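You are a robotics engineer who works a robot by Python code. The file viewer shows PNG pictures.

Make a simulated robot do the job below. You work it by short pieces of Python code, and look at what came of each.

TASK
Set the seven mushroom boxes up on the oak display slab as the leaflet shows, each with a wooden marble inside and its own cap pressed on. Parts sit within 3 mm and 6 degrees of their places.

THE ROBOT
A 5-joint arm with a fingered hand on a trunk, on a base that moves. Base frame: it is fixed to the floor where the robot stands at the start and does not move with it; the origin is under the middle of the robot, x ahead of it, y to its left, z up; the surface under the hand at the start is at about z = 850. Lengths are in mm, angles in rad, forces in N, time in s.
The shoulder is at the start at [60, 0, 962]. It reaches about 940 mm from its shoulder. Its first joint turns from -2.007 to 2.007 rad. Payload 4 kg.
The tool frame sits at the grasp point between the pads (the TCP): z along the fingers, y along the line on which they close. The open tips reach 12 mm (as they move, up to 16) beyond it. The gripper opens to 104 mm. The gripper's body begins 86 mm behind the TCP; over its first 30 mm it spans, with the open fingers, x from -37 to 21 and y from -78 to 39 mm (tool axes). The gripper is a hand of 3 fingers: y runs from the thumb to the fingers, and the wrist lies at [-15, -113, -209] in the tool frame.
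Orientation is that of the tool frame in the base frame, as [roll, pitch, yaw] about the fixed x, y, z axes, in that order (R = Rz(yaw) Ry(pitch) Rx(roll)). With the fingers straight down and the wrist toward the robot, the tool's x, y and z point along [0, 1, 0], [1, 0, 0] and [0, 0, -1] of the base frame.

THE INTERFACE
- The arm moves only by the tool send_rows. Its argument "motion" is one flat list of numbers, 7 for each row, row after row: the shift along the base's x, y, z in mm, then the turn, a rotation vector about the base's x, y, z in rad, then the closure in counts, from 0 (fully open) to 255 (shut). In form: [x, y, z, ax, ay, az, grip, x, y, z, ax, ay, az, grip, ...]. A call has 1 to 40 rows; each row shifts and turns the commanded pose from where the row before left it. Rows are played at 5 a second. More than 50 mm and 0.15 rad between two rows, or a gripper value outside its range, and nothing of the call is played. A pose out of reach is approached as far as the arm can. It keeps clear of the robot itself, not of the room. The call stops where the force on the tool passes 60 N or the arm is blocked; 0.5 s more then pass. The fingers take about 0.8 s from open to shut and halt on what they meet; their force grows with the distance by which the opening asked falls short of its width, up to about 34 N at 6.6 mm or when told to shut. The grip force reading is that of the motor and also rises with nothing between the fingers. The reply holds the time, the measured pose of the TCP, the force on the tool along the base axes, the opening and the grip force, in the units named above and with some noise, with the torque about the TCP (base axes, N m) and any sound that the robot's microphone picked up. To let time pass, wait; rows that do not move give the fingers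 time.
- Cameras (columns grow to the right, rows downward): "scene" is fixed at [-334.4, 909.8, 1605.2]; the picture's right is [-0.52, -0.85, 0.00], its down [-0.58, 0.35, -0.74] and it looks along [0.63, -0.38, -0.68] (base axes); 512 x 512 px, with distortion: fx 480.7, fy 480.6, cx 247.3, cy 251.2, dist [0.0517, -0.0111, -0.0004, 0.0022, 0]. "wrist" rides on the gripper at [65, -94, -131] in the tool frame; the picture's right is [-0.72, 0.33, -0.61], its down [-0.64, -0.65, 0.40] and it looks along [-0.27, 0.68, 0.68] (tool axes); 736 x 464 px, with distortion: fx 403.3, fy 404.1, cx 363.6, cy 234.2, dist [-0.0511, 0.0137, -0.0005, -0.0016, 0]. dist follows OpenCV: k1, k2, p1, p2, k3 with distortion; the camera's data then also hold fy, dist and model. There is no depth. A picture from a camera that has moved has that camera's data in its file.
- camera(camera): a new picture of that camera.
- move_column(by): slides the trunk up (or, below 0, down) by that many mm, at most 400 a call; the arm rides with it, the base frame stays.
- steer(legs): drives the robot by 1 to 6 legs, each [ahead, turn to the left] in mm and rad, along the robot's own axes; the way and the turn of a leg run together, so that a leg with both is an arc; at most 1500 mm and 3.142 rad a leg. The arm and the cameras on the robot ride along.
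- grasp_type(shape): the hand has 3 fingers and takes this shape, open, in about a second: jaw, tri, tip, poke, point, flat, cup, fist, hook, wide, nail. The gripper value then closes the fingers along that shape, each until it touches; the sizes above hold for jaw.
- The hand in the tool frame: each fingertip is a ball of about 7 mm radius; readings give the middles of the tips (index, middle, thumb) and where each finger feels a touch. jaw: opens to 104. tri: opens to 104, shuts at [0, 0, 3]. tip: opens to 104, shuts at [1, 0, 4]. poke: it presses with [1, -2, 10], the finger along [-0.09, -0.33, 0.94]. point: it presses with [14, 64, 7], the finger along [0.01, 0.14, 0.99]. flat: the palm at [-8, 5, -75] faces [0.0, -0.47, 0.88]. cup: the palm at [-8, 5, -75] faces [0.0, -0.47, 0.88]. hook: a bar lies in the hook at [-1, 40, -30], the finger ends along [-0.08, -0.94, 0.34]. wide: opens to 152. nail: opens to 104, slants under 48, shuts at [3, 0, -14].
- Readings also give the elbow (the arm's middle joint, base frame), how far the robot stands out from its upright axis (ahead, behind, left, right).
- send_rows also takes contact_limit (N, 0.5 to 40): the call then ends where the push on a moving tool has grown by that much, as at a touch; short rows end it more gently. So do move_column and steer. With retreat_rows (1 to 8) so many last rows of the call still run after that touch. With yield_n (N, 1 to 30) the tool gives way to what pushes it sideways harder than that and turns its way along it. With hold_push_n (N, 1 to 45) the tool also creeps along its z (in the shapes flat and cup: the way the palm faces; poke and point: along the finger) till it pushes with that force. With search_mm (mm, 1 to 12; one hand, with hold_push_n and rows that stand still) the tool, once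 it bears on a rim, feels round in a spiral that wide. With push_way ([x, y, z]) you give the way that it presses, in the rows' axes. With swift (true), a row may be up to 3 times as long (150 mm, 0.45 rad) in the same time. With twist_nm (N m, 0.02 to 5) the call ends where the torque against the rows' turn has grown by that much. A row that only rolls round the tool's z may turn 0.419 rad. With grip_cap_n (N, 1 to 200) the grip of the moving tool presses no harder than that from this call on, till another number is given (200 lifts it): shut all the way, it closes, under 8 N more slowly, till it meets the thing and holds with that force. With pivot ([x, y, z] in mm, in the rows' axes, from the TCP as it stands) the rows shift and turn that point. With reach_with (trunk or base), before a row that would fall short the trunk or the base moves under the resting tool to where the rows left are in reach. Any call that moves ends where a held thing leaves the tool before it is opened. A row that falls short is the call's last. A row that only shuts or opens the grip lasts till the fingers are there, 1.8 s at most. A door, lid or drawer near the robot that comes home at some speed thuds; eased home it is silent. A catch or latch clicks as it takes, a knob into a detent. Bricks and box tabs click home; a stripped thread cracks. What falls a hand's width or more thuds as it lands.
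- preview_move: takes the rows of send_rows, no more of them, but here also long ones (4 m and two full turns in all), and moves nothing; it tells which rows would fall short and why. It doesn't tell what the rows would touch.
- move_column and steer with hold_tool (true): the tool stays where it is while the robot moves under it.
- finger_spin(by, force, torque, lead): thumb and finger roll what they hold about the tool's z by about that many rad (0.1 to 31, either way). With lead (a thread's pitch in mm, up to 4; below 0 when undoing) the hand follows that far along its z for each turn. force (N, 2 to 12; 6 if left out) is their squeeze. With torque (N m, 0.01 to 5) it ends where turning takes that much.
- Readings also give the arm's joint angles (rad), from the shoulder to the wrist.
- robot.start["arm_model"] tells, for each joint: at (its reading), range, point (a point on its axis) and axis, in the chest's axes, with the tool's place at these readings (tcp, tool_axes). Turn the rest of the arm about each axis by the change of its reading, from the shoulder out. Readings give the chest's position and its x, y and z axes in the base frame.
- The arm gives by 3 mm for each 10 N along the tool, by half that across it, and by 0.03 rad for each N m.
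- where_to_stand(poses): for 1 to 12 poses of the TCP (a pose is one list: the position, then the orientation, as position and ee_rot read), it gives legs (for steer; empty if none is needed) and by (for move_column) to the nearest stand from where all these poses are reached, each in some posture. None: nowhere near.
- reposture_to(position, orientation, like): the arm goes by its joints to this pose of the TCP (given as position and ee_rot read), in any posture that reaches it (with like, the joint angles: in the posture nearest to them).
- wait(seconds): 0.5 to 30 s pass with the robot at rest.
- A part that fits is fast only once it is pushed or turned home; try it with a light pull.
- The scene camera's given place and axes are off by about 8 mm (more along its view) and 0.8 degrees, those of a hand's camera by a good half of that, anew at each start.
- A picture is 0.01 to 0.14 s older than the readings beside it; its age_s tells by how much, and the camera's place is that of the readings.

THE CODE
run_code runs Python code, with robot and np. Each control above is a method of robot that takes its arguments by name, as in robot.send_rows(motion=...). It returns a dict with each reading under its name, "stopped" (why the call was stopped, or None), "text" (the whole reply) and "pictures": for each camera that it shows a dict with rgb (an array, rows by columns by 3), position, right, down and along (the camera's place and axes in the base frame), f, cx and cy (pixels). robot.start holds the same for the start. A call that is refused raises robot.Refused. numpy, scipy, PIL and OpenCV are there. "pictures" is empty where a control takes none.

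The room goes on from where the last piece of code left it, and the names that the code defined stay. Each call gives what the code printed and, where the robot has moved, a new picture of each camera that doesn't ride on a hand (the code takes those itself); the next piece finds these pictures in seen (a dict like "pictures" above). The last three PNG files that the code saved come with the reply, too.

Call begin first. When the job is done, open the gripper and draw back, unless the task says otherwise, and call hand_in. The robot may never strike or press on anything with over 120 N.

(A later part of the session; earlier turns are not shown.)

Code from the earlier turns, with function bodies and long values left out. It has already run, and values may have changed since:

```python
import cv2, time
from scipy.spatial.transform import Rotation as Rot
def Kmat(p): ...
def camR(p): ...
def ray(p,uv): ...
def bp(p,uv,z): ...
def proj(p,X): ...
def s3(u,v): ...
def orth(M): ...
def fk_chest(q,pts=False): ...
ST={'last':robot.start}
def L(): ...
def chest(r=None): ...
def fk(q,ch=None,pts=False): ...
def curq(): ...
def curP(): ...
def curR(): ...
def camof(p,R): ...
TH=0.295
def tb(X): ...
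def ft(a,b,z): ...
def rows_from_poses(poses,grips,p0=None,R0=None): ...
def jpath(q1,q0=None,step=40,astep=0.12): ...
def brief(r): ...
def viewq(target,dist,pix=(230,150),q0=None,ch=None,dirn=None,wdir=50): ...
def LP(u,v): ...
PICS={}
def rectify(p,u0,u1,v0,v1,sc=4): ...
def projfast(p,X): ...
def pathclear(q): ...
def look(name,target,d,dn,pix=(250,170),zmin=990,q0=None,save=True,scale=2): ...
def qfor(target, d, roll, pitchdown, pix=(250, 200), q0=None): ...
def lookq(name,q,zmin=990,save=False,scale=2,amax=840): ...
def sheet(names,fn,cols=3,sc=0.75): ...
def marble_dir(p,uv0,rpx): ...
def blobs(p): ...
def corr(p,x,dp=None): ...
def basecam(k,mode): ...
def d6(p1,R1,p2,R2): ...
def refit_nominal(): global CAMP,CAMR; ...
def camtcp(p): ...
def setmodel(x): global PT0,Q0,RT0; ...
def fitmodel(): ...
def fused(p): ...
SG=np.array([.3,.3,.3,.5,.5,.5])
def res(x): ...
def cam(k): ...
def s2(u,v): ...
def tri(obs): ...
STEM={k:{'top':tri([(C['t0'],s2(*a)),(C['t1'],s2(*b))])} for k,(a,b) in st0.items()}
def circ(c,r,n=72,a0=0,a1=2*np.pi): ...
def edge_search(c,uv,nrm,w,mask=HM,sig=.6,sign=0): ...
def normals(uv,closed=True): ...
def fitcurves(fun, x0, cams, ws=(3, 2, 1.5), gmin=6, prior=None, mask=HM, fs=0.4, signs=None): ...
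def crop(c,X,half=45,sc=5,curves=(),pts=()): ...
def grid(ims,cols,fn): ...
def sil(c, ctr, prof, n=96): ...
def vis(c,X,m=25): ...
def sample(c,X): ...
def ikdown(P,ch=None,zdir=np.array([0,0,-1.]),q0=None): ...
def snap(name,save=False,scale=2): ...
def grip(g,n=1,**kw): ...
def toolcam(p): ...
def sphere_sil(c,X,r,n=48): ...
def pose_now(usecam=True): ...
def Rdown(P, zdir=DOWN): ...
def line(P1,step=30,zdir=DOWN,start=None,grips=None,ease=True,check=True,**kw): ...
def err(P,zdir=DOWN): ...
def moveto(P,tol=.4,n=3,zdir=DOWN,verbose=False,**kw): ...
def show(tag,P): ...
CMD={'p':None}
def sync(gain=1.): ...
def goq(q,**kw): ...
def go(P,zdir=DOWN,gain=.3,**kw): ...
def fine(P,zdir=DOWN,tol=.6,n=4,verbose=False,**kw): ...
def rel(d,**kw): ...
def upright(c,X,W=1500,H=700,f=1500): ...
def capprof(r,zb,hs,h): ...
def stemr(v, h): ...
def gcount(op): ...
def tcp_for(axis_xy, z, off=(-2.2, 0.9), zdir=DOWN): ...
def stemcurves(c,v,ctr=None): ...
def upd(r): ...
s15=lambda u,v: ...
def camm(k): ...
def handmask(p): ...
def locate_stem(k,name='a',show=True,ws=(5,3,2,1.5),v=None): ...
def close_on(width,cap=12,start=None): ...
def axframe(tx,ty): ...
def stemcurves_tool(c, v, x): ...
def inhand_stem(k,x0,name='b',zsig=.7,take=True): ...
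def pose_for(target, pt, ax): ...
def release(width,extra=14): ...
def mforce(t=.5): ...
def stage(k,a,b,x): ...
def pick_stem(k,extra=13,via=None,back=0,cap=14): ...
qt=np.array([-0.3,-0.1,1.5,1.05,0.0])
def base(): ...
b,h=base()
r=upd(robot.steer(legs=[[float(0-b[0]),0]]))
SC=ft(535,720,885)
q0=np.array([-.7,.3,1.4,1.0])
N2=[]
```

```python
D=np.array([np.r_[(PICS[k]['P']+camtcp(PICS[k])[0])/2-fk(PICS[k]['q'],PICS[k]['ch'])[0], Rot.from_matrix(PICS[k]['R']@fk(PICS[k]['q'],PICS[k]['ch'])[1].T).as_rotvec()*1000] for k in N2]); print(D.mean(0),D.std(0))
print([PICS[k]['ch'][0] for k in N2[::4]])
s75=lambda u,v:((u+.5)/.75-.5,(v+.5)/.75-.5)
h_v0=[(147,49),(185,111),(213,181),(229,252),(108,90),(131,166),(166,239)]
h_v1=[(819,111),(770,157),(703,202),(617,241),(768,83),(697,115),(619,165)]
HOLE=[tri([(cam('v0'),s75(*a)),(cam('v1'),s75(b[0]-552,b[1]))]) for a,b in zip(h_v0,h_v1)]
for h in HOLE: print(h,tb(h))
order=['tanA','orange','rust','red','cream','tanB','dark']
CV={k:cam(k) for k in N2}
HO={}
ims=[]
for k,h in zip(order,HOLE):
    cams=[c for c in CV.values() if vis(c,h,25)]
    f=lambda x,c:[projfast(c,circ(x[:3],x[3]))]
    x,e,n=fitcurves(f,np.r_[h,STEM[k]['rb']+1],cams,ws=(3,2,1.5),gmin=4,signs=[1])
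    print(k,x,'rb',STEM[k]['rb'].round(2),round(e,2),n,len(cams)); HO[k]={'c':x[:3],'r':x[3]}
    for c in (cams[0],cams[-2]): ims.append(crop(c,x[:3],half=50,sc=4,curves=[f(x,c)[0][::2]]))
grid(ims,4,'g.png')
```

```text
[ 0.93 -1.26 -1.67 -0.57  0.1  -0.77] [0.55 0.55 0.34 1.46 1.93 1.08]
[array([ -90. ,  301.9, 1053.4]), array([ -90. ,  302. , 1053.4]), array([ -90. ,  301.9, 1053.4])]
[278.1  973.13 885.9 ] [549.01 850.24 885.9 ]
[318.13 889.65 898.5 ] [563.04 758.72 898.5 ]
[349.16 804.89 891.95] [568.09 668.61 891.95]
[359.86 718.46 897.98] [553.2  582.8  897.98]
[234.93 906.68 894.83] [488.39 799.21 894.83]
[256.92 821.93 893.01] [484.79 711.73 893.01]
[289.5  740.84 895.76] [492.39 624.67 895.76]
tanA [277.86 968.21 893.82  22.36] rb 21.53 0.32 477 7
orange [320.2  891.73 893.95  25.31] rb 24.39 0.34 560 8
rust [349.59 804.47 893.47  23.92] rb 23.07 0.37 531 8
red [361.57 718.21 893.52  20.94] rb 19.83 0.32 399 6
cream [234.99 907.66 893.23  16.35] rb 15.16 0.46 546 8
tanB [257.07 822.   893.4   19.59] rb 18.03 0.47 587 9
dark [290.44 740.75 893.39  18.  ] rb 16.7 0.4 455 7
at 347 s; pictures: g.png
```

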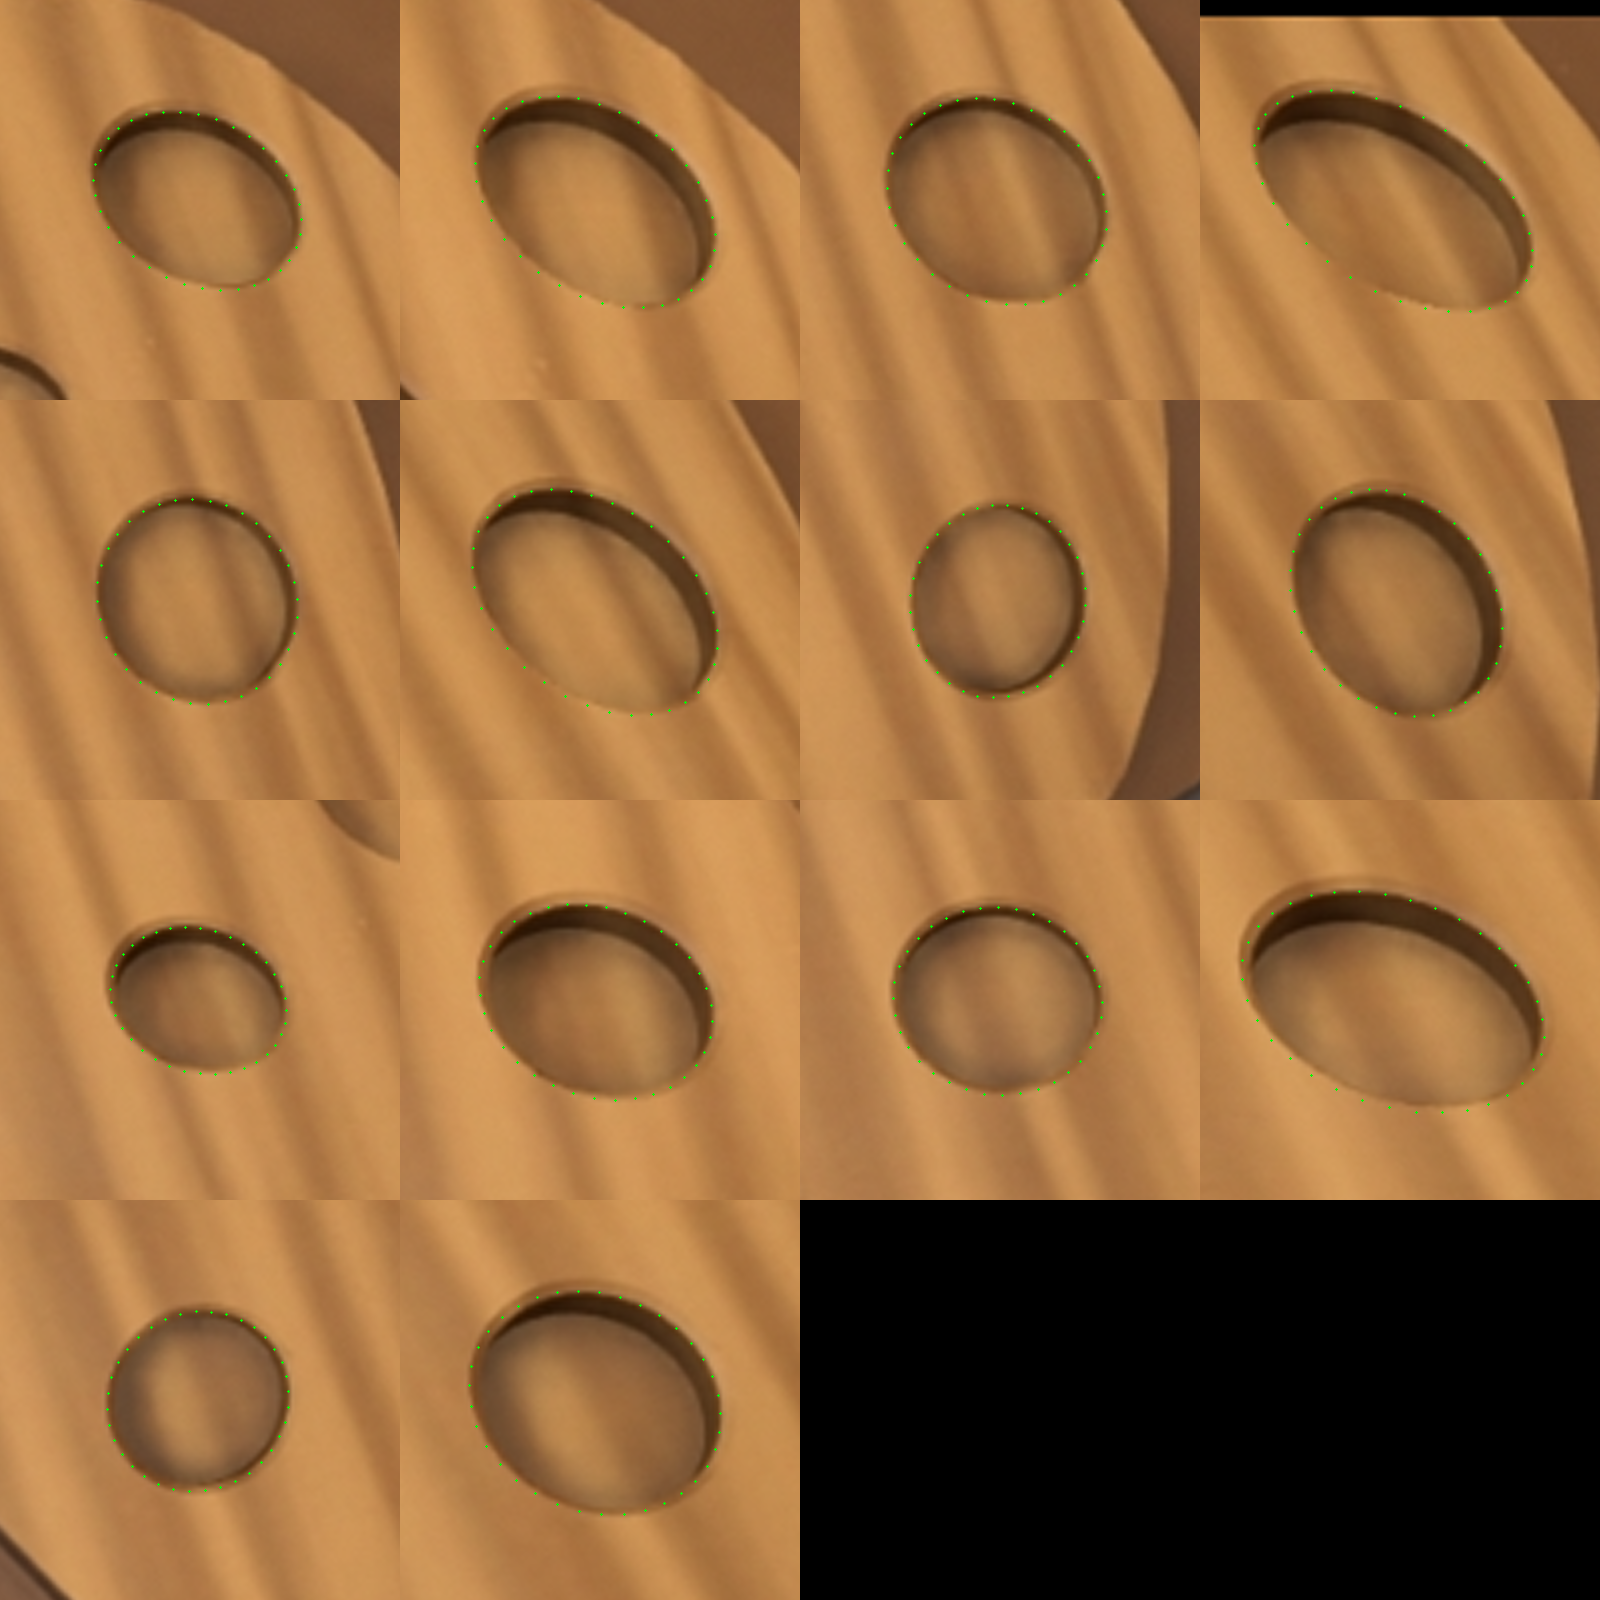

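```python
CHB={'d':np.array([0.93,-1.26,-1.67])}
_chest=chest
def chest(r=None):
    c,Rc=_chest(r); return c+CHB['d'],Rc
for k in N2: PICS[k]['ch']=(PICS[k]['ch'][0]+CHB['d'],PICS[k]['ch'][1])
def holecurves(c,ctr,r,dep):
    a=np.linspace(0,2*np.pi,72,endpoint=False); d=np.array(ctr)-c['position']; phi=np.arctan2(d[1],d[0]); tn=np.linalg.norm(d[:2])/abs(d[2])
    far=np.cos(a-phi)*tn*dep/np.linalg.norm(d)*403*np.cos(np.arctan(tn))>2.0   # wall at least ~2 px tall
    return [(projfast(c,circ(ctr,r)),far),(projfast(c,circ(np.array(ctr)-[0,0,dep],r)),far)]
CV={k:{**cam(k),'k':k} for k in N2}
def f(x,c):
    i=N2.index(c['k']); cc=corr(c,np.zeros(6),x[23+6*i:29+6*i]); out=[]
    for j in range(7):
        ctr=np.r_[x[2*j:2*j+2],x[21]]
        hc=holecurves(cc,ctr,x[14+j],x[22]); base_=holecurves(c,np.r_[HO[order[j]]['c']],20,7)
        out+=[(hc[0][0],base_[0][1]),(hc[1][0],base_[1][1])]
    return out
x0=np.r_[np.concatenate([HO[k]['c'][:2] for k in order]),[HO[k]['r'] for k in order],893.5,6.5,np.zeros(6*len(N2))]
t0=time.time()
x,e,n=fitcurves(f,x0,list(CV.values()),ws=(2,1.3),gmin=8,signs=[1,-1]*7,prior=lambda x:(x[23:].reshape(-1,6)/SG).ravel()*.35)
print(time.time()-t0,e,n,'z',x[21],'dep',x[22]); print(x[23:].reshape(-1,6))
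for j,k in enumerate(order):
    print(k,x[2*j:2*j+2],x[2*j:2*j+2]-HO[k]['c'][:2],'r',x[14+j].round(2),'clear',(x[14+j]-STEM[k]['rb']).round(2)); HO[k]={'c':np.r_[x[2*j:2*j+2],x[21]],'r':x[14+j]}
HDEP=x[22]
```

```text
170.01751041412354 0.05691825030739983 1967 z 893.3162750475859 dep 7.313190182607342
[[ 0.02 -0.66  0.24  0.01 -0.03  0.  ]
 [ 0.06 -0.   -0.41 -0.02 -0.12  0.17]
 [-0.35  0.6  -0.09  0.05  0.24 -0.36]
 [ 0.17  0.02 -0.08 -0.02 -0.03 -0.88]
 [ 0.28 -0.02  0.28  0.26 -0.02 -0.44]
 [ 0.01  0.43  0.69  0.3   0.02  0.3 ]
 [-0.1  -0.   -0.15 -0.03 -0.24  0.64]
 [-0.02 -0.23  0.17 -0.1  -0.1  -0.04]
 [-0.13 -0.01 -0.19 -2.1   0.18  0.15]]
tanA [278.51 968.25] [0.65 0.05] r 21.73 clear 0.2
orange [321.   891.53] [ 0.8 -0.2] r 24.9 clear 0.51
rust [350.25 804.2 ] [ 0.66 -0.27] r 23.43 clear 0.36
red [362.3  717.39] [ 0.73 -0.82] r 20.47 clear 0.64
cream [235.54 907.32] [ 0.55 -0.33] r 15.87 clear 0.72
tanB [257.7  821.84] [ 0.63 -0.16] r 18.97 clear 0.94
dark [291.36 740.24] [ 0.93 -0.51] r 17.37 clear 0.68
at 347 s; pictures: none, as the robot has not moved
```

```python
for k in order: HO[k]['c']=HO[k]['c']-[0.3,-0.15,0]; HO[k]['r']=STEM[k]['rb']+.8
for k in ('tanA','orange','rust','cream','tanB'): STEM[k]['top'][2]=851.2+STEM[k]['H']
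q=ikdown(ft(500,480,1060))[0]; print(pathclear(q)); goq(q)
x,ims=pick_stem('tanA')
def locate_hole(k,name='b'):
    c=camm(name); h=HO[k]
    val=[m for _,m in holecurves(c,h['c'],h['r'],HDEP)]
    f=lambda x,c:[(cv,m) for (cv,_),m in zip(holecurves(c,np.r_[x,h['c'][2]],h['r'],HDEP),val)]
    x,e,n=fitcurves(f,h['c'][:2],[c],ws=(4,2.5,1.5),gmin=8,signs=[1,-1])
    print('hole',k,'shift',x-h['c'][:2],'e',round(e,2),'n',n)
    return np.r_[x,h['c'][2]],crop(c,h['c'],half=100,sc=3,curves=f(x,c))
def hover_hole(k,x):
    ims=[]; h=HO[k]['c']
    x,foot,ax,im=inhand_stem(k,x)
    T,zd=pose_for(h+[0,0,45],foot,ax)
    go(np.r_[T[:2],max(T[2]+30,1040)],zd); go(T,zd); upd(robot.wait(seconds=.5))
    x,foot,ax,im=inhand_stem(k,x); X,im2=locate_hole(k)
    return x,X,[im,im2]
if x is not None:
    go(np.r_[CMD['p'][:2],1040])
    x,X,i2=hover_hole('tanA',x); ims+=i2
grid(ims,2,'g.png')
```

```text
(193, 1024, 579, 457)
locate tanA shift [-1.17 -0.43] e 0.17 n 144
expected in tool [ -2.99   1.89 -10.66]
closed: open 26.1 gf 13.4 F [0.0, -0.5, 0.0] tips [[5.8, 18.7, 3.8], [-10.7, 20.6, 4.7], [-0.1, -18.4, 1.9]] None
in hand tanA top [-3.83  2.33 -9.96] tilt deg [1.08 0.28] foot [-3.54  1.19 50.59] e 0.1 90
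lifted: open 26.0 gf 14.3
in hand tanA top [ -3.87   2.34 -10.01] tilt deg [1.14 0.29] foot [-3.56  1.14 50.53] e 0.08 93
in hand tanA top [-3.75  1.44 -9.71] tilt deg [-0.35 -0.76] foot [-4.56  1.8  50.83] e 0.1 92
hole tanA shift [ 0.2  -1.83] e 0.15 n 15
at 379 s; pictures: scene, g.png
```

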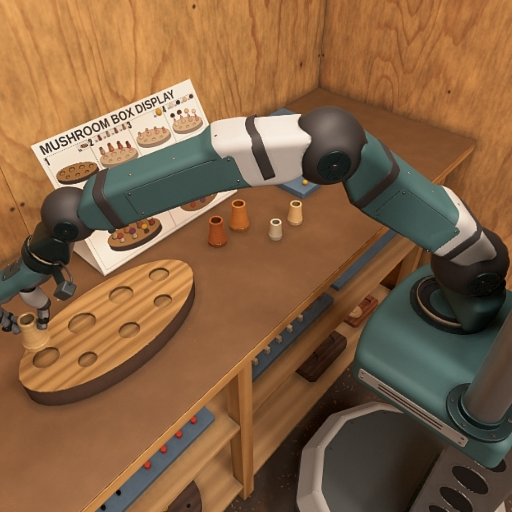

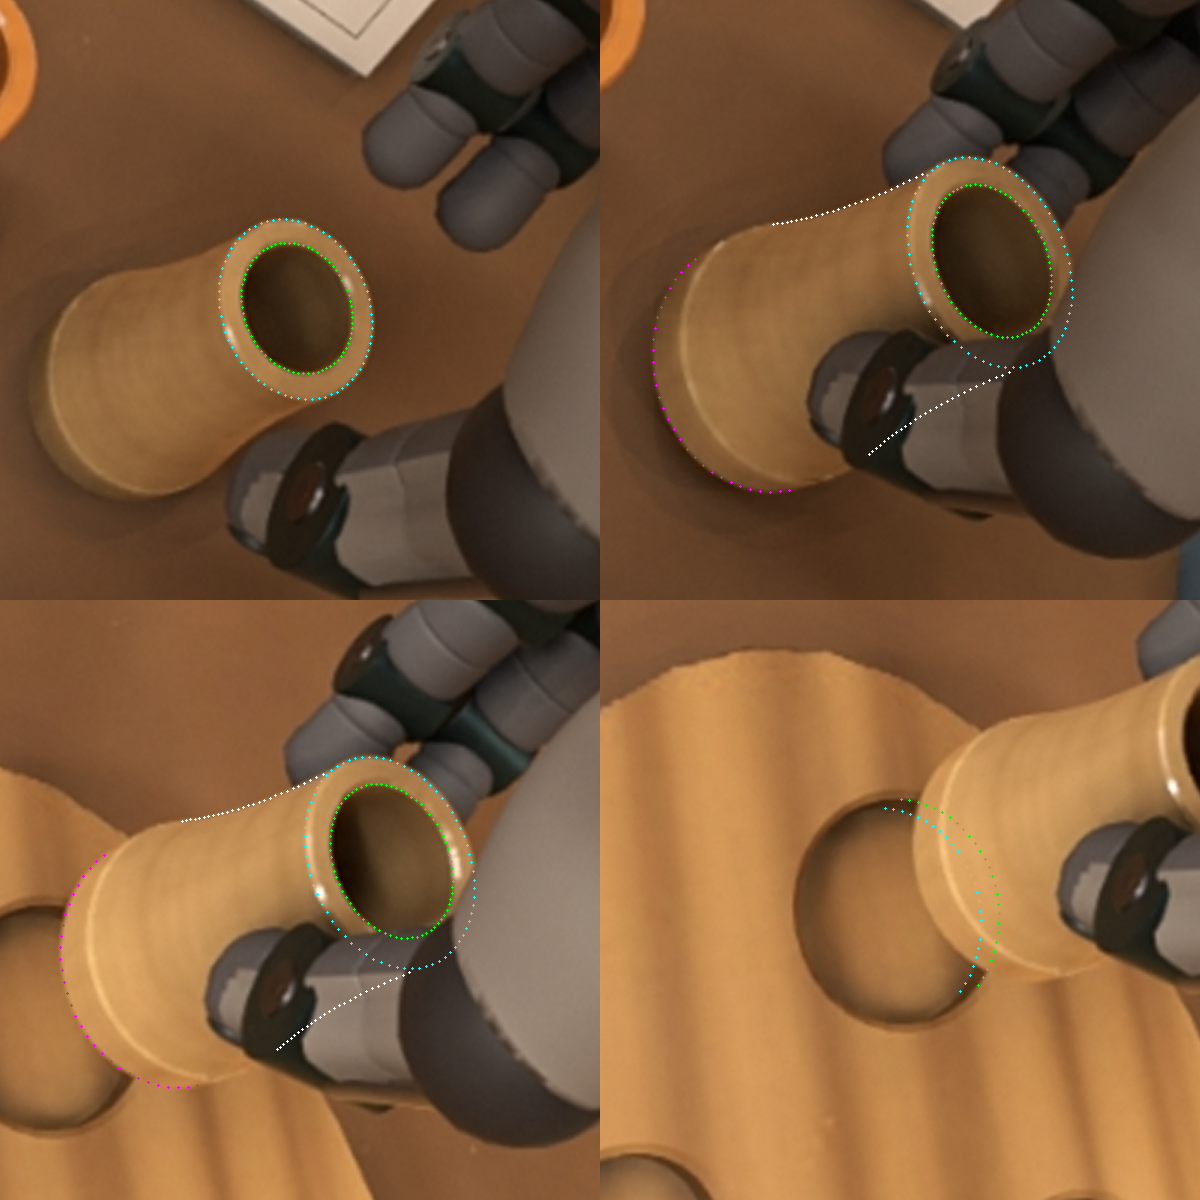

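```python
def locate_hole(k,xs,name='b'):
    c=camm(name); h=HO[k]; v=STEM[k]; tc=toolcam(PICS[name])
    P=np.concatenate([xs[:3]+circ([0,0,d],r+1)@axframe(*xs[3:]).T for d,r in ((0,v['ro']),(v['H']-10,v['rb']),(v['H'],v['rb']))])
    cv2.fillConvexPoly(c['mask'],cv2.convexHull(projfast(tc,P).round().astype(np.int32)),1)
    f=lambda x,c:[projfast(c,circ(np.r_[x[:2],h['c'][2]],x[2]))]
    x,e,n=fitcurves(f,np.r_[h['c'][:2],h['r']],[c],ws=(4,2.5,1.5),gmin=5,signs=[1],prior=lambda x:[(x[2]-h['r'])*1.])
    print('hole',k,'shift',x[:2]-h['c'][:2],'dr',(x[2]-h['r']).round(2),'e',round(e,2),'n',n)
    return np.r_[x[:2],h['c'][2]],crop(c,h['c'],half=100,sc=3,curves=f(x,c))
def hover_hole(k,x):
    ims=[]; h=HO[k]['c']
    x,foot,ax,im=inhand_stem(k,x)
    T,zd=pose_for(h+[0,0,55],foot,ax)
    go(np.r_[T[:2],max(T[2]+20,1040)],zd); go(T,zd); upd(robot.wait(seconds=.5))
    x,foot,ax,im=inhand_stem(k,x); X,im2=locate_hole(k,x)
    return x,X,[im,im2]
X,im=locate_hole('tanA',x); ims=[im]
def insert(k,x,X):
    ims=[]
    x,foot,ax,im=inhand_stem(k,x); T,zd=pose_for(X+[0,0,8],foot,ax); go(T,zd,step=15)
    x,foot,ax,im=inhand_stem(k,x); T,zd=pose_for(X+[0,0,5],foot,ax); fine(T,zd,tol=.6,n=3)
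    x,foot,ax,im=inhand_stem(k,x); p,R=pose_now(); print('foot - hole',p+R@foot-X); ims.append(im)
    f0=mforce()
    r=go(CMD['p']-[0,0,17],zd,step=1.5,ease=False,contact_limit=4,gain=0); f1=mforce()
    x,foot,ax,im=inhand_stem(k,x); p,R=pose_now(); d=p+R@foot-X; print('foot - hole',d,'F',f1-f0); ims.append(im)
    return x,d,zd,f0,ims
x,d,zd,f0,i2=insert('tanA',x,(X+HO['tanA']['c'])/2); grid(ims+i2,3,'g.png')
```

```text
hole tanA shift [ 0.33 -1.65] dr -0.18 e 0.19 n 48
in hand tanA top [-3.74  1.43 -9.73] tilt deg [-0.34 -0.77] foot [-4.56  1.79 50.82] e 0.09 91
in hand tanA top [-3.75  1.84 -9.93] tilt deg [ 0.8  -0.43] foot [-4.2   0.99 50.61] e 0.08 97
in hand tanA top [-3.76  1.84 -9.94] tilt deg [ 0.82 -0.43] foot [-4.21  0.97 50.61] e 0.08 97
foot - hole [ 0.63 -0.14  5.79]
STOP stopped in row 12: the force on the tool changed by as much as was asked; the commanded pose now lies on the row's line, as far along as the tool got
in hand tanA top [ -2.72   0.21 -13.38] tilt deg [-0.92 -3.29] foot [-6.19  1.18 47.06] e 0.13 72
foot - hole [ 1.91  0.28 -3.57] F [ 1.15 -1.04  2.01]
at 388 s; pictures: scene, g.png
```

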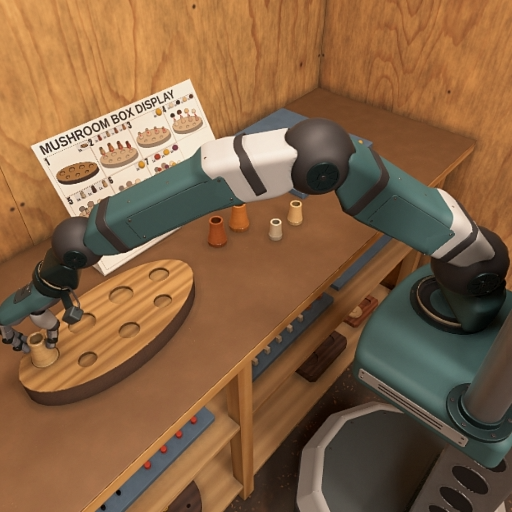

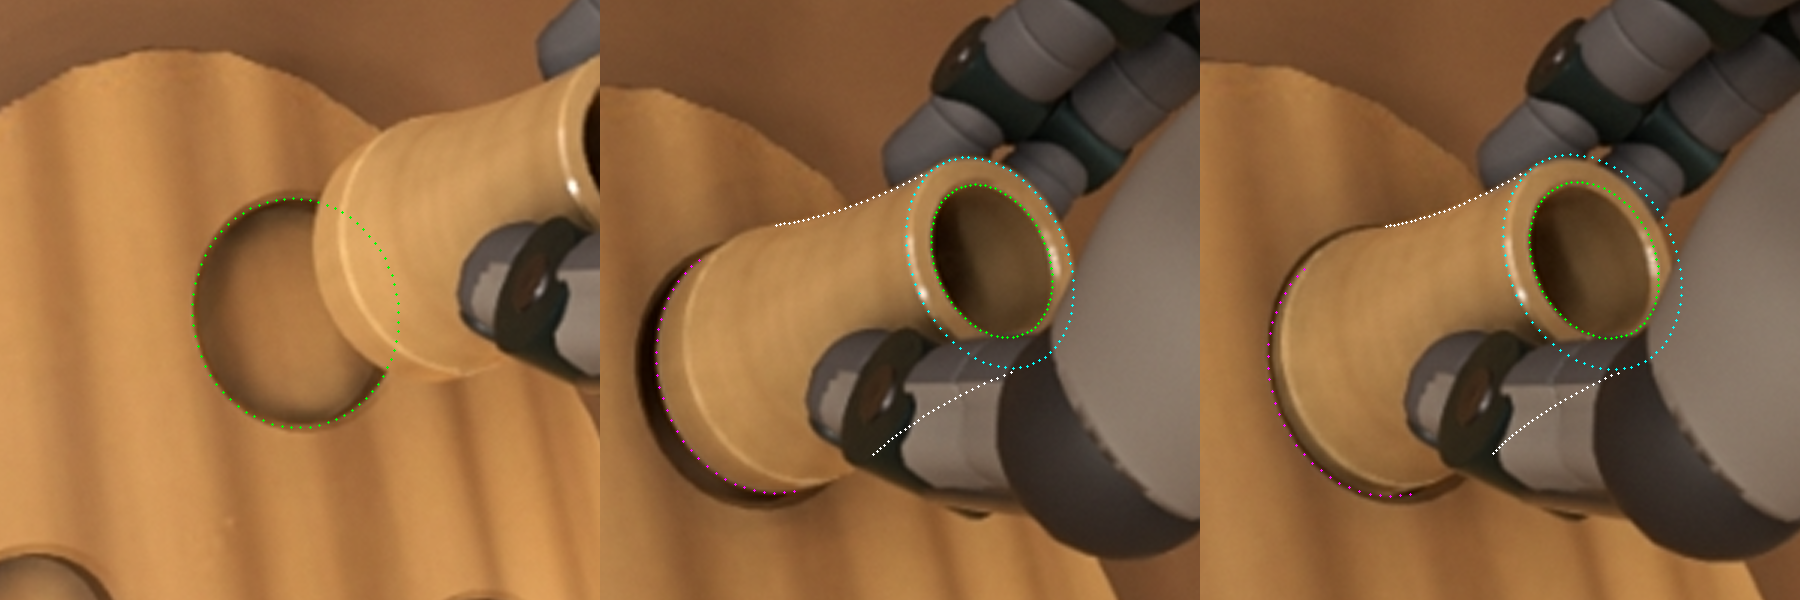

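```python
def seat_release(k,zd,f0,push=7):
    v=STEM[k]
    r=go(CMD['p']-[0,0,5],zd,step=1,ease=False,contact_limit=push,gain=0); f1=mforce(); print('press',f1-f0,'z',CMD['p'][2],r['stopped'] is not None)
    go(CMD['p']+[0,0,1.2],zd,gain=0)
    release(2*v['ro']); go(CMD['p']+[0,0,36],zd,step=12)
    v['top']=np.r_[HO[k]['c'][:2],HO[k]['c'][2]-HDEP+v['H']]
    X,ok,im=locate_stem(k)
    return X,ok,im
X,ok,im=seat_release('tanA',zd,f0)
go(np.r_[CMD['p'][:2],1030]); snap('a'); c=camm('a')
grid([im,crop(c,STEM['tanA']['top']-[0,0,30],half=100,sc=3,curves=stemcurves(c,STEM['tanA'])[:2])],2,'g.png')
```

```text
press [ 1.91 -1.54  7.87] z 931.838552220514 False
locate tanA shift [ 0.94 -0.07] e 0.24 n 113
at 396 s; pictures: scene, g.png
```

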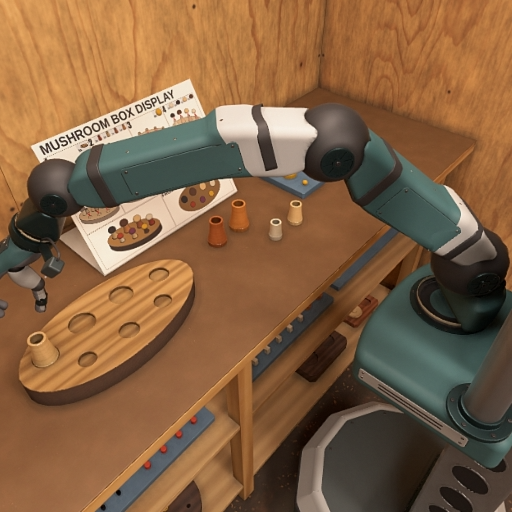

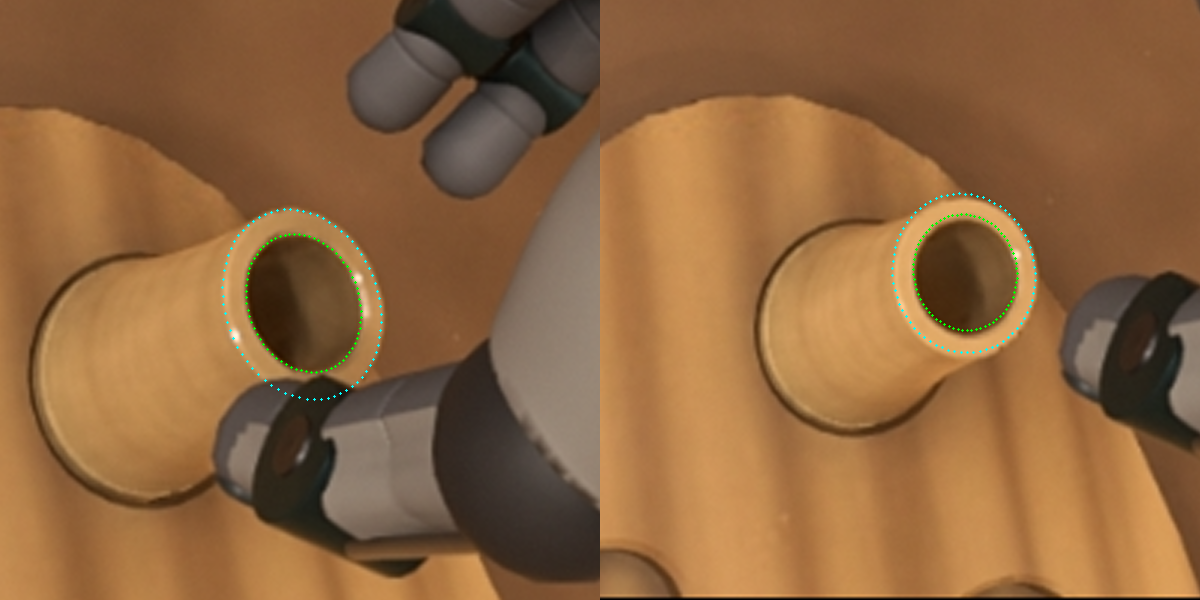

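```python
def insert(k,x,X):
    ims=[]
    T,zd=pose_for(X+[0,0,8],x[:3]+axframe(*x[3:])[:,2]*STEM[k]['H'],axframe(*x[3:])[:,2]); go(T,zd,step=15)
    x,foot,ax,im=inhand_stem(k,x); T,zd=pose_for(X+[0,0,5],foot,ax); fine(T,zd,tol=.6,n=3)
    x,foot,ax,im=inhand_stem(k,x); p,R=pose_now(); print('foot - hole',p+R@foot-X); ims.append(im)
    f0=mforce()
    r=go(CMD['p']-[0,0,17],zd,step=1.5,ease=False,contact_limit=4,gain=0); f1=mforce()
    p,R=pose_now(); d=p+R@foot-X; print('foot - hole',d,'F',f1-f0)
    snap('b'); c=toolcam(PICS['b']); ims.append(crop(c,x[:3]+[0,0,22],half=100,sc=3,curves=stemcurves_tool(c,STEM[k],x)[:2]))
    return x,d,zd,f0,ims
def do_stem(k):
    x,ims=pick_stem(k); ims=ims[:1]
    if x is None: print('NOT PICKED'); return ims
    go(np.r_[CMD['p'][:2],1045])
    if tb(CMD['p'])[1]<200: go(ft(540,250,1045))
    x,X,i2=hover_hole(k,x); ims+=i2[1:]
    if np.linalg.norm(X-HO[k]['c'])>3: print('HOLE OFF'); ST['x']=x; return ims
    x,d,zd,f0,i2=insert(k,x,(X+HO[k]['c'])/2); ims+=i2; ST.update(x=x,zd=zd,f0=f0)
    if d[2]>-5.5: print('NOT IN'); return ims
    X,ok,im=seat_release(k,zd,f0); ims.append(im)
    if ok: STEM[k]['top']=X
    go(np.r_[CMD['p'][:2],1035]); return ims
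go(ft(520,400,1035))
grid(do_stem('orange'),3,'g.png')
```

```text
locate orange shift [-1.31 -1.27] e 0.2 n 143
expected in tool [-2.51  2.08 -9.72]
closed: open 28.7 gf 12.0 F [0.6, 0.1, 0.3] tips [[5.7, 20.2, 3.2], [-10.9, 23.0, 3.3], [-0.3, -19.5, 3.5]] None
in hand orange top [-2.93  2.23 -9.24] tilt deg [ 0.77 -0.92] foot [-4.02  1.3  59.34] e 0.09 93
lifted: open 28.3 gf 13.9
in hand orange top [-3.04  2.31 -9.14] tilt deg [ 0.86 -0.85] foot [-4.06  1.28 59.45] e 0.1 94
in hand orange top [-3.21  2.16 -8.91] tilt deg [ 0.71 -0.23] foot [-3.49  1.31 59.68] e 0.14 96
hole orange shift [-0.49 -1.14] dr -0.1 e 0.32 n 47
in hand orange top [-3.44  2.13 -8.93] tilt deg [ 0.77 -0.06] foot [-3.51  1.21 59.67] e 0.12 97
in hand orange top [-3.51  2.19 -8.83] tilt deg [ 0.78 -0.  ] foot [-3.51  1.27 59.77] e 0.14 96
foot - hole [ 0.71 -0.74  4.65]
STOP stopped in row 8: the force on the tool changed by as much as was asked; the commanded pose now lies on the row's line, as far along as the tool got
foot - hole [-0.58 -0.33 -1.67] F [ 0.75 -0.05 -0.54]
NOT IN
at 429 s; pictures: scene, g.png
```

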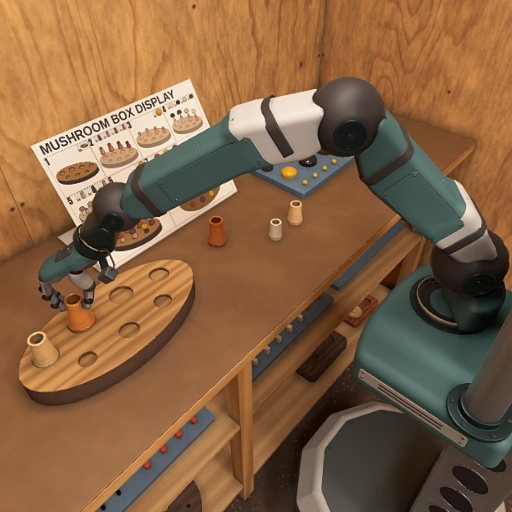

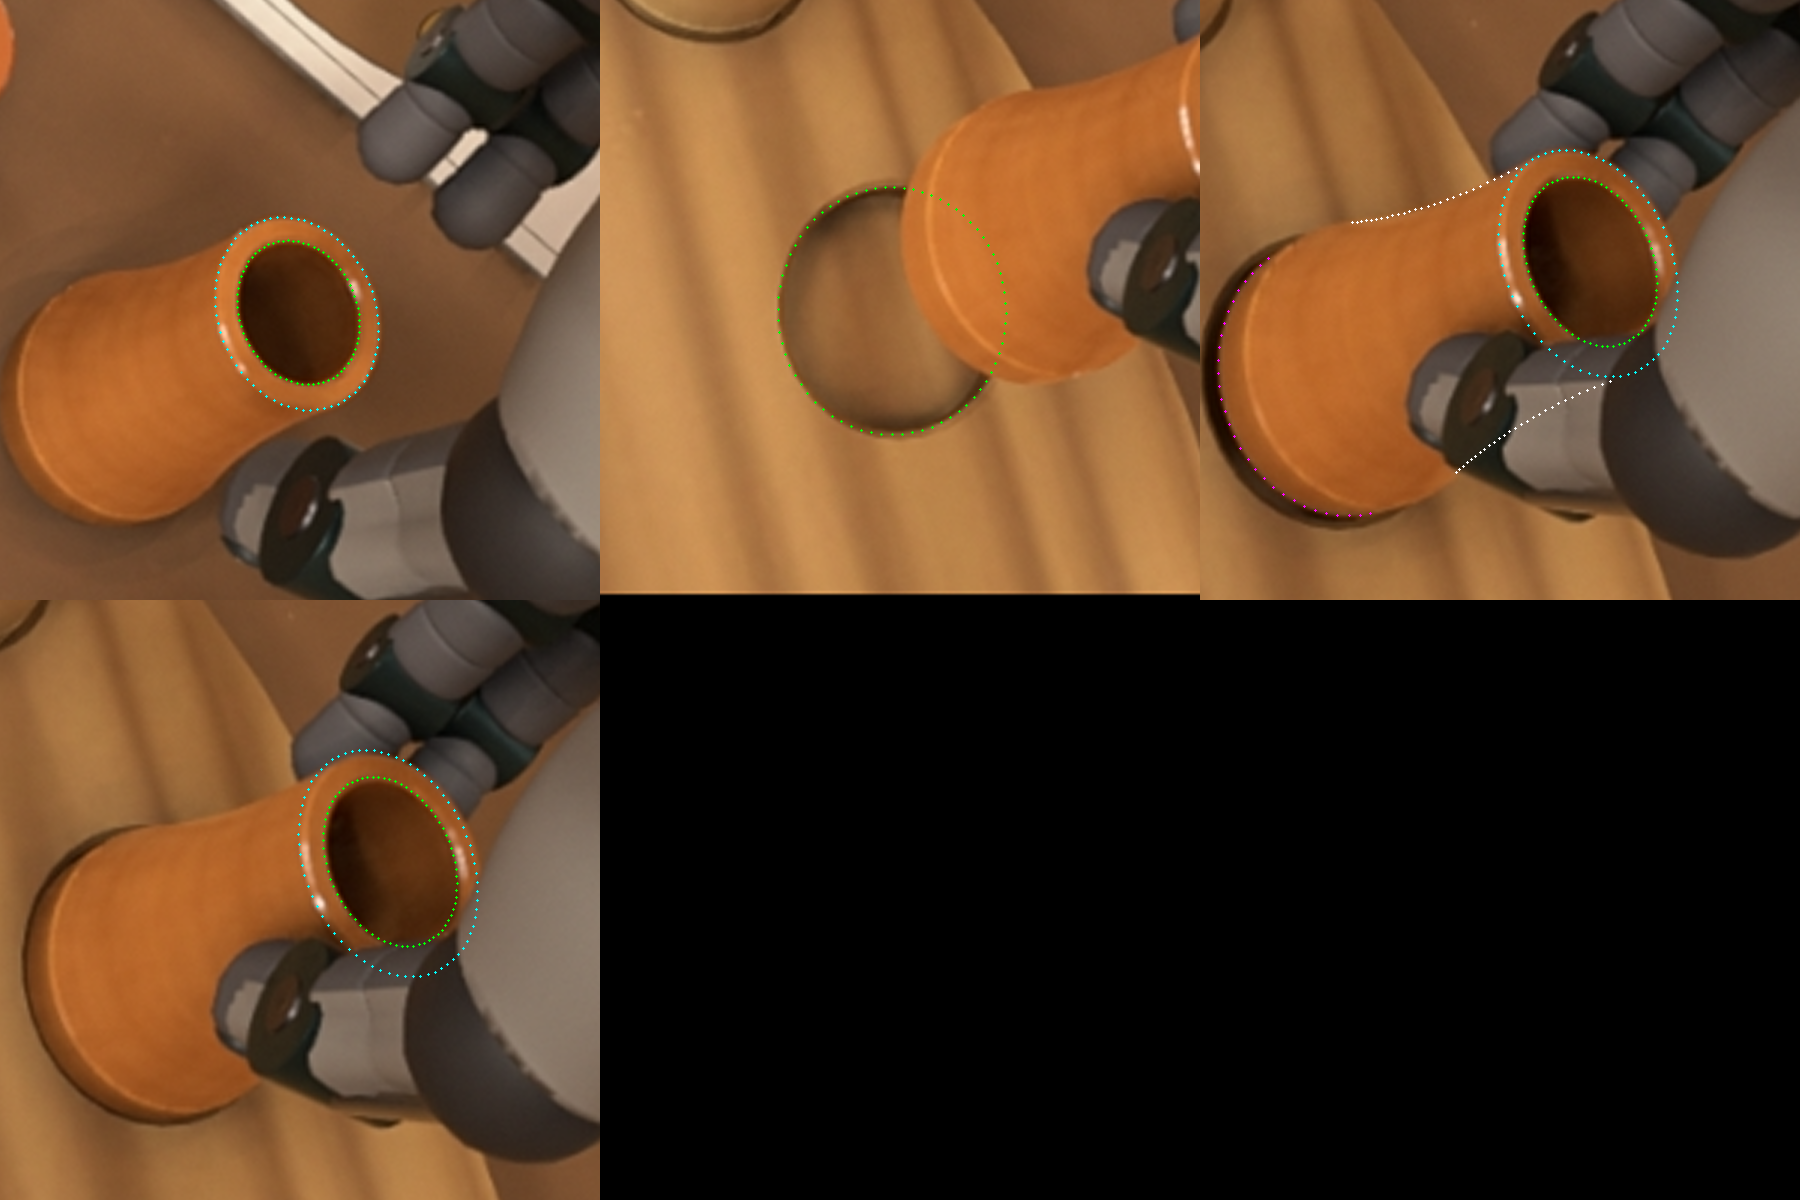

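```python
def deeper(k,x,zd,f0,X):
    foot=x[:3]+axframe(*x[3:])[:,2]*STEM[k]['H']
    for i in range(4):
        p,R=pose_now(); d=p+R@foot-X
        if d[2]<-6.3: break
        r=go(CMD['p']-[0,0,d[2]+10.5],zd,step=1.2,ease=False,contact_limit=5,gain=0); f1=mforce()
        p,R=pose_now(); d=p+R@foot-X; print(' deeper: foot - hole',d,'F',f1-f0)
        if f1[2]-f0[2]>5: break
    return d
k='orange'; d=deeper(k,ST['x'],ST['zd'],ST['f0'],HO[k]['c']); ims=[]
if d[2]<-5.5:
    X,ok,im=seat_release(k,ST['zd'],ST['f0']); ims.append(im)
    if ok: STEM[k]['top']=X
    go(np.r_[CMD['p'][:2],1035]); grid(ims,1,'g.png')
```

```text
STOP stopped in row 8: the force on the tool changed by as much as was asked; the commanded pose now lies on the row's line, as far along as the tool got
 deeper: foot - hole [-0.   -1.52 -7.01] F [0.37 0.07 1.69]
press [ 0.77 -0.18  7.94] z 941.2220563731956 False
locate orange shift [ 0.81 -1.  ] e 0.17 n 125
at 440 s; pictures: scene, g.png
```

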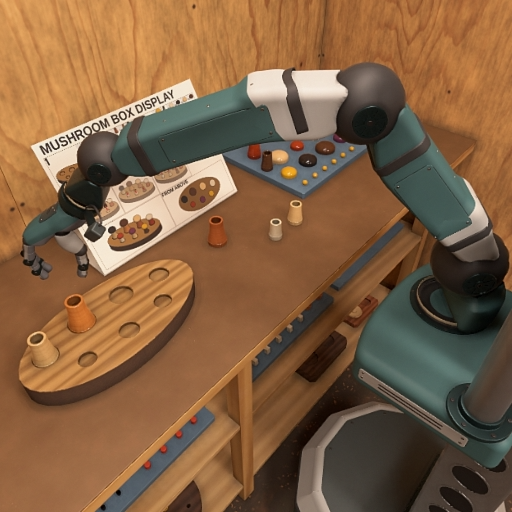

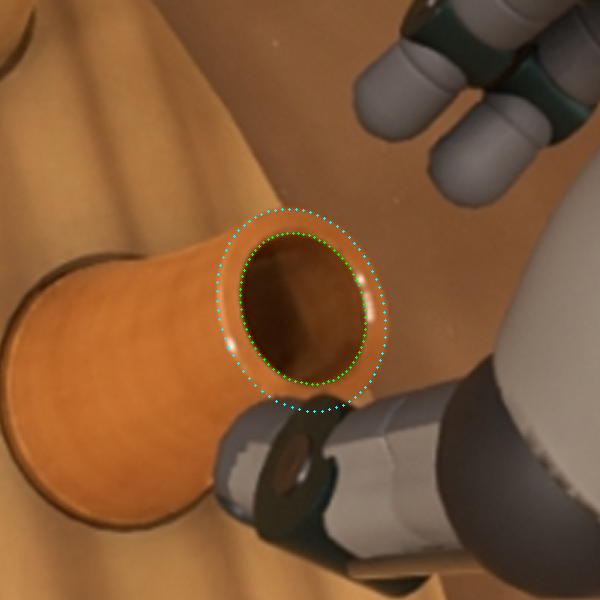

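```python
def do_stem(k):
    x,ims=pick_stem(k); ims=ims[:1]
    if x is None: print('NOT PICKED'); return ims,False
    go(np.r_[CMD['p'][:2],1045])
    if tb(CMD['p'])[1]<200: go(ft(560,250,1045))
    x,X,i2=hover_hole(k,x); ims+=i2[1:]
    if np.linalg.norm(X-HO[k]['c'])>3: print('HOLE OFF'); ST['x']=x; return ims,False
    X=X*.6+HO[k]['c']*.4
    x,d,zd,f0,i2=insert(k,x,X); ims+=i2[1:]; ST.update(x=x,zd=zd,f0=f0)
    d=deeper(k,x,zd,f0,X)
    if d[2]>-5.5: print('NOT IN'); return ims,False
    X,ok,im=seat_release(k,zd,f0); ims.append(im)
    if ok: STEM[k]['top']=X
    go(np.r_[CMD['p'][:2],1035]); return ims,ok
go(ft(520,450,1035))
ims,ok=do_stem('rust')
if ok:
    go(ft(560,250,1035)); i2,ok=do_stem('red'); ims+=i2
grid(ims,4,'g.png')
```

```text
locate rust shift [-0.09 -1.38] e 0.17 n 143
expected in tool [-1.72  2.53 -9.89]
closed: open 27.8 gf 10.1 F [-0.5, 1.1, -0.6] tips [[6.5, 19.4, 2.0], [-11.5, 21.3, 3.4], [0.0, -20.0, 1.8]] None
in hand rust top [-5.32  1.17 -8.91] tilt deg [0.12 0.23] foot [-5.05  1.03 56.12] e 0.1 92
lifted: open 27.3 gf 10.0
in hand rust top [-4.43  1.15 -8.95] tilt deg [ 0.64 -0.09] foot [-4.53  0.42 56.08] e 0.11 92
in hand rust top [-5.12  0.85 -8.38] tilt deg [-0.69 -0.86] foot [-6.1   1.63 56.64] e 0.14 85
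hole rust shift [-1.31 -0.88] dr -0.31 e 0.22 n 50
in hand rust top [-5.41  1.11 -8.63] tilt deg [-0.46 -0.86] foot [-6.39  1.63 56.39] e 0.09 74
in hand rust top [-5.37  1.12 -8.61] tilt deg [-0.33 -0.85] foot [-6.33  1.5  56.41] e 0.08 80
foot - hole [ 0.16 -0.27  5.29]
STOP stopped in row 12: the force on the tool changed by as much as was asked; the commanded pose now lies on the row's line, as far along as the tool got
foot - hole [ 1.3  -0.92 -7.62] F [0.12 0.4  1.64]
press [ 0.79 -0.54  7.51] z 937.1294965830871 False
locate rust shift [-0.45 -0.52] e 0.15 n 102
locate red shift [-0.24 -1.22] e 0.1 n 141
expected in tool [ -2.52   2.13 -10.77]
closed: open 26.8 gf 14.4 F [0.8, 0.2, 0.2] tips [[7.2, 18.4, 3.4], [-12.2, 20.9, 2.8], [-0.2, -17.5, 2.3]] None
in hand red top [ -4.35   2.27 -11.28] tilt deg [ 1.86 -2.05] foot [-6.34  0.46 44.44] e 0.11 90
lifted: open 24.5 gf 13.9
in hand red top [ -4.79   2.04 -11.2 ] tilt deg [ 1.3  -0.29] foot [-5.07  0.78 44.57] e 0.08 84
in hand red top [ -5.23   2.31 -10.79] tilt deg [ 1.48 -0.12] foot [-5.35  0.87 44.97] e 0.19 84
hole red shift [-0.73 -1.8 ] dr -0.04 e 0.26 n 55
in hand red top [ -5.01   2.3  -11.04] tilt deg [ 1.68 -0.15] foot [-5.15  0.67 44.73] e 0.14 78
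in hand red top [ -2.65  -1.69 -15.59] tilt deg [3.34 1.22] foot [-1.46 -4.93 40.08] e 0.24 78
foot - hole [-6.98 -1.45  9.11]
STOP stopped in row 11: the force on the tool changed by as much as was asked; the commanded pose now lies on the row's line, as far along as the tool got
foot - hole [-6.89 -0.58 -1.42] F [ 0.3  -0.09  1.13]
STOP stopped in row 4: the force on the tool changed by as much as was asked; the commanded pose now lies on the row's line, as far along as the tool got
 deeper: foot - hole [-6.99 -0.37 -1.74] F [ 0.09 -0.28  1.87]
STOP stopped in row 5: the force on the tool changed by as much as was asked; the commanded pose now lies on the row's line, as far along as the tool got
 deeper: foot - hole [-7.15 -0.17 -1.82] F [ 0.   -0.14  2.71]
STOP stopped in row 5: the force on the tool changed by as much as was asked; the commanded pose now lies on the row's line, as far along as the tool got
 deeper: foot - hole [-6.15 -0.64 -1.9 ] F [0.21 0.62 2.53]
STOP stopped in row 5: the force on the tool changed by as much as was asked; the commanded pose now lies on the row's line, as far along as the tool got
 deeper: foot - hole [-6.03 -0.3  -1.68] F [-0.1   0.07  2.01]
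NOT IN
at 526 s; pictures: scene
```

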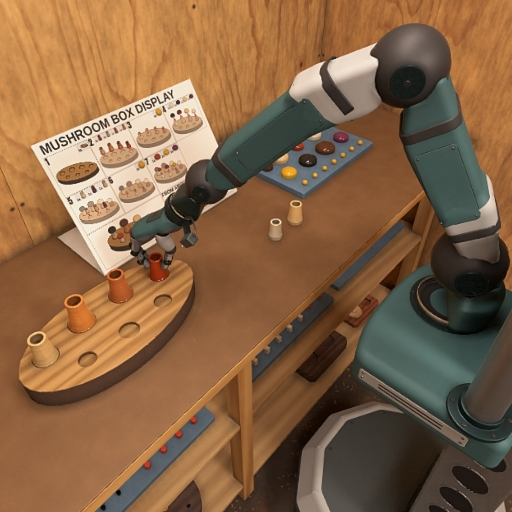

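```python
xr=np.r_[-5.01,2.3,-11.04,np.radians([1.68,-0.15])*1000]; foot=xr[:3]+axframe(*xr[3:])[:,2]*STEM['red']['H']
p,R=pose_now(); print(p+R@foot-HO['red']['c'])
snap('b'); c=toolcam(PICS['b'])
grid([ims[3],ims[-2],ims[-1],crop(c,xr[:3]+[0,0,22],half=100,sc=3,curves=stemcurves_tool(c,STEM['red'],xr)[:2])],2,'g.png')
```

```text
[ 0.22  0.   -6.13]
at 526 s; pictures: g.png
```

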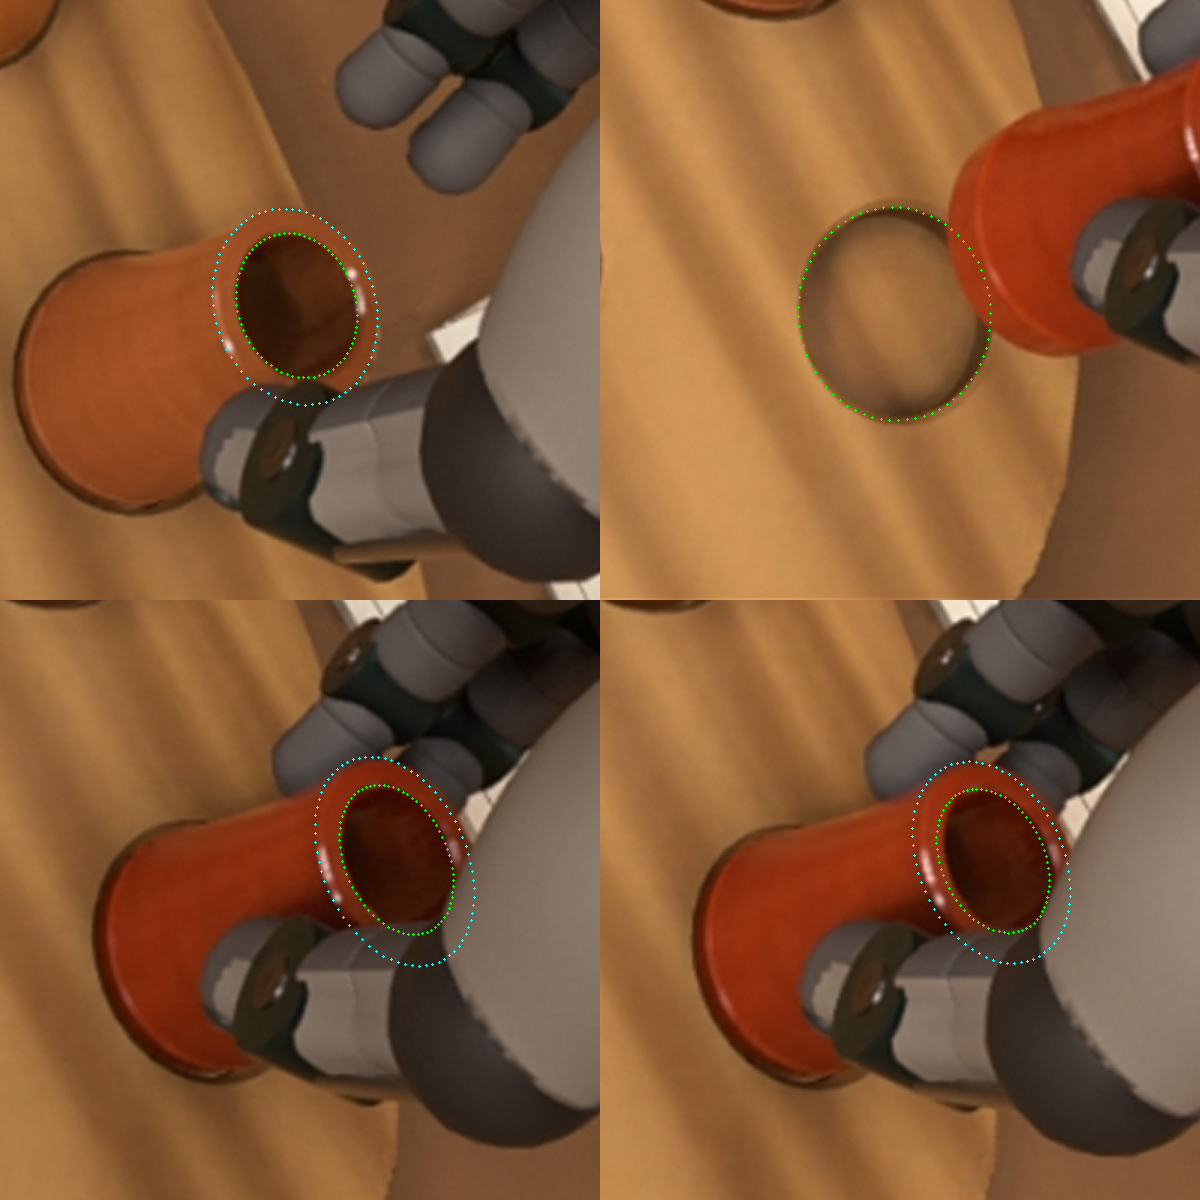

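```python
X,ok,im=seat_release('red',ST['zd'],ST['f0'])
if ok: STEM['red']['top']=X
go(np.r_[CMD['p'][:2],1060]); grip(0)
N3=[]
for i,(tg,roll,pd,d,pix) in enumerate([(ft(560,630,930),-1.7,1.2,320,(230,200)),(ft(560,800,930),-1.7,1.2,320,(230,200)),(ft(560,720,930),-2.4,1.35,350,(240,170)),(ft(560,780,930),0,1.0,330,(230,200)),(ft(560,650,930),0,1.0,330,(230,200)),(ft(560,720,930),0.9,1.0,370,(260,150))]):
    n='w%d'%i
    if lookq(n,qfor(tg,d,roll,pd,pix,q0=q0),zmin=990): N3.append(n)
sheet(N3,'sheet.png',cols=2,sc=1)
CW={k:cam(k) for k in N3}
for k in order[:4]:
    v=STEM[k]; cams=[c for c in CW.values() if vis(c,v['top'],15)]
    f=lambda x,c:[projfast(c,circ(x[:3],v['ri'])),projfast(c,circ(x[:3],v['ro']))]
    x,e,n=fitcurves(f,v['top'],cams,ws=(2.5,1.5,1.2))
    print(k,x,'vs hole',x-HO[k]['c']-[0,0,v['H']],round(e,2),n,len(cams)); v['top']=x
```

```text
STOP stopped in row 5: the force on the tool changed by as much as was asked; the commanded pose now lies on the row's line, as far along as the tool got
press [-0.18 -0.39  2.63] z 931.4718967975076 True
locate red shift [ 1.22 -0.23] e 0.24 n 112
w0 [-0.64  0.4   1.33  1.04 -1.7 ] (152, 1047, 628, 539)
w1 [-0.83  0.88  0.55  1.35 -1.7 ] (212, 1054, 613, 544)
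w2 [-0.8   0.75  0.7   1.48 -2.4 ] (999, 1055, 608, 662)
w3 [-0.62  0.31  1.58  0.68  0.  ] (237, 1056, 606, 619)
w4 [-0.44  0.07  1.88  0.61  0.  ] (183, 1056, 606, 515)
w5 [-0.61 -0.11  2.18  0.5   0.9 ] (191, 1021, 590, 516)
tanA [277.66 967.44 946.46] vs hole [-0.55 -0.96 -7.41] 0.29 562 4
orange [320.1  890.23 954.67] vs hole [-0.6  -1.45 -7.25] 0.25 672 5
rust [349.03 803.74 950.9 ] vs hole [-0.92 -0.61 -7.44] 0.28 664 5
red [361.73 717.23 942.81] vs hole [-0.27 -0.31 -6.29] 0.33 368 3
at 566 s; pictures: scene, sheet.png
```

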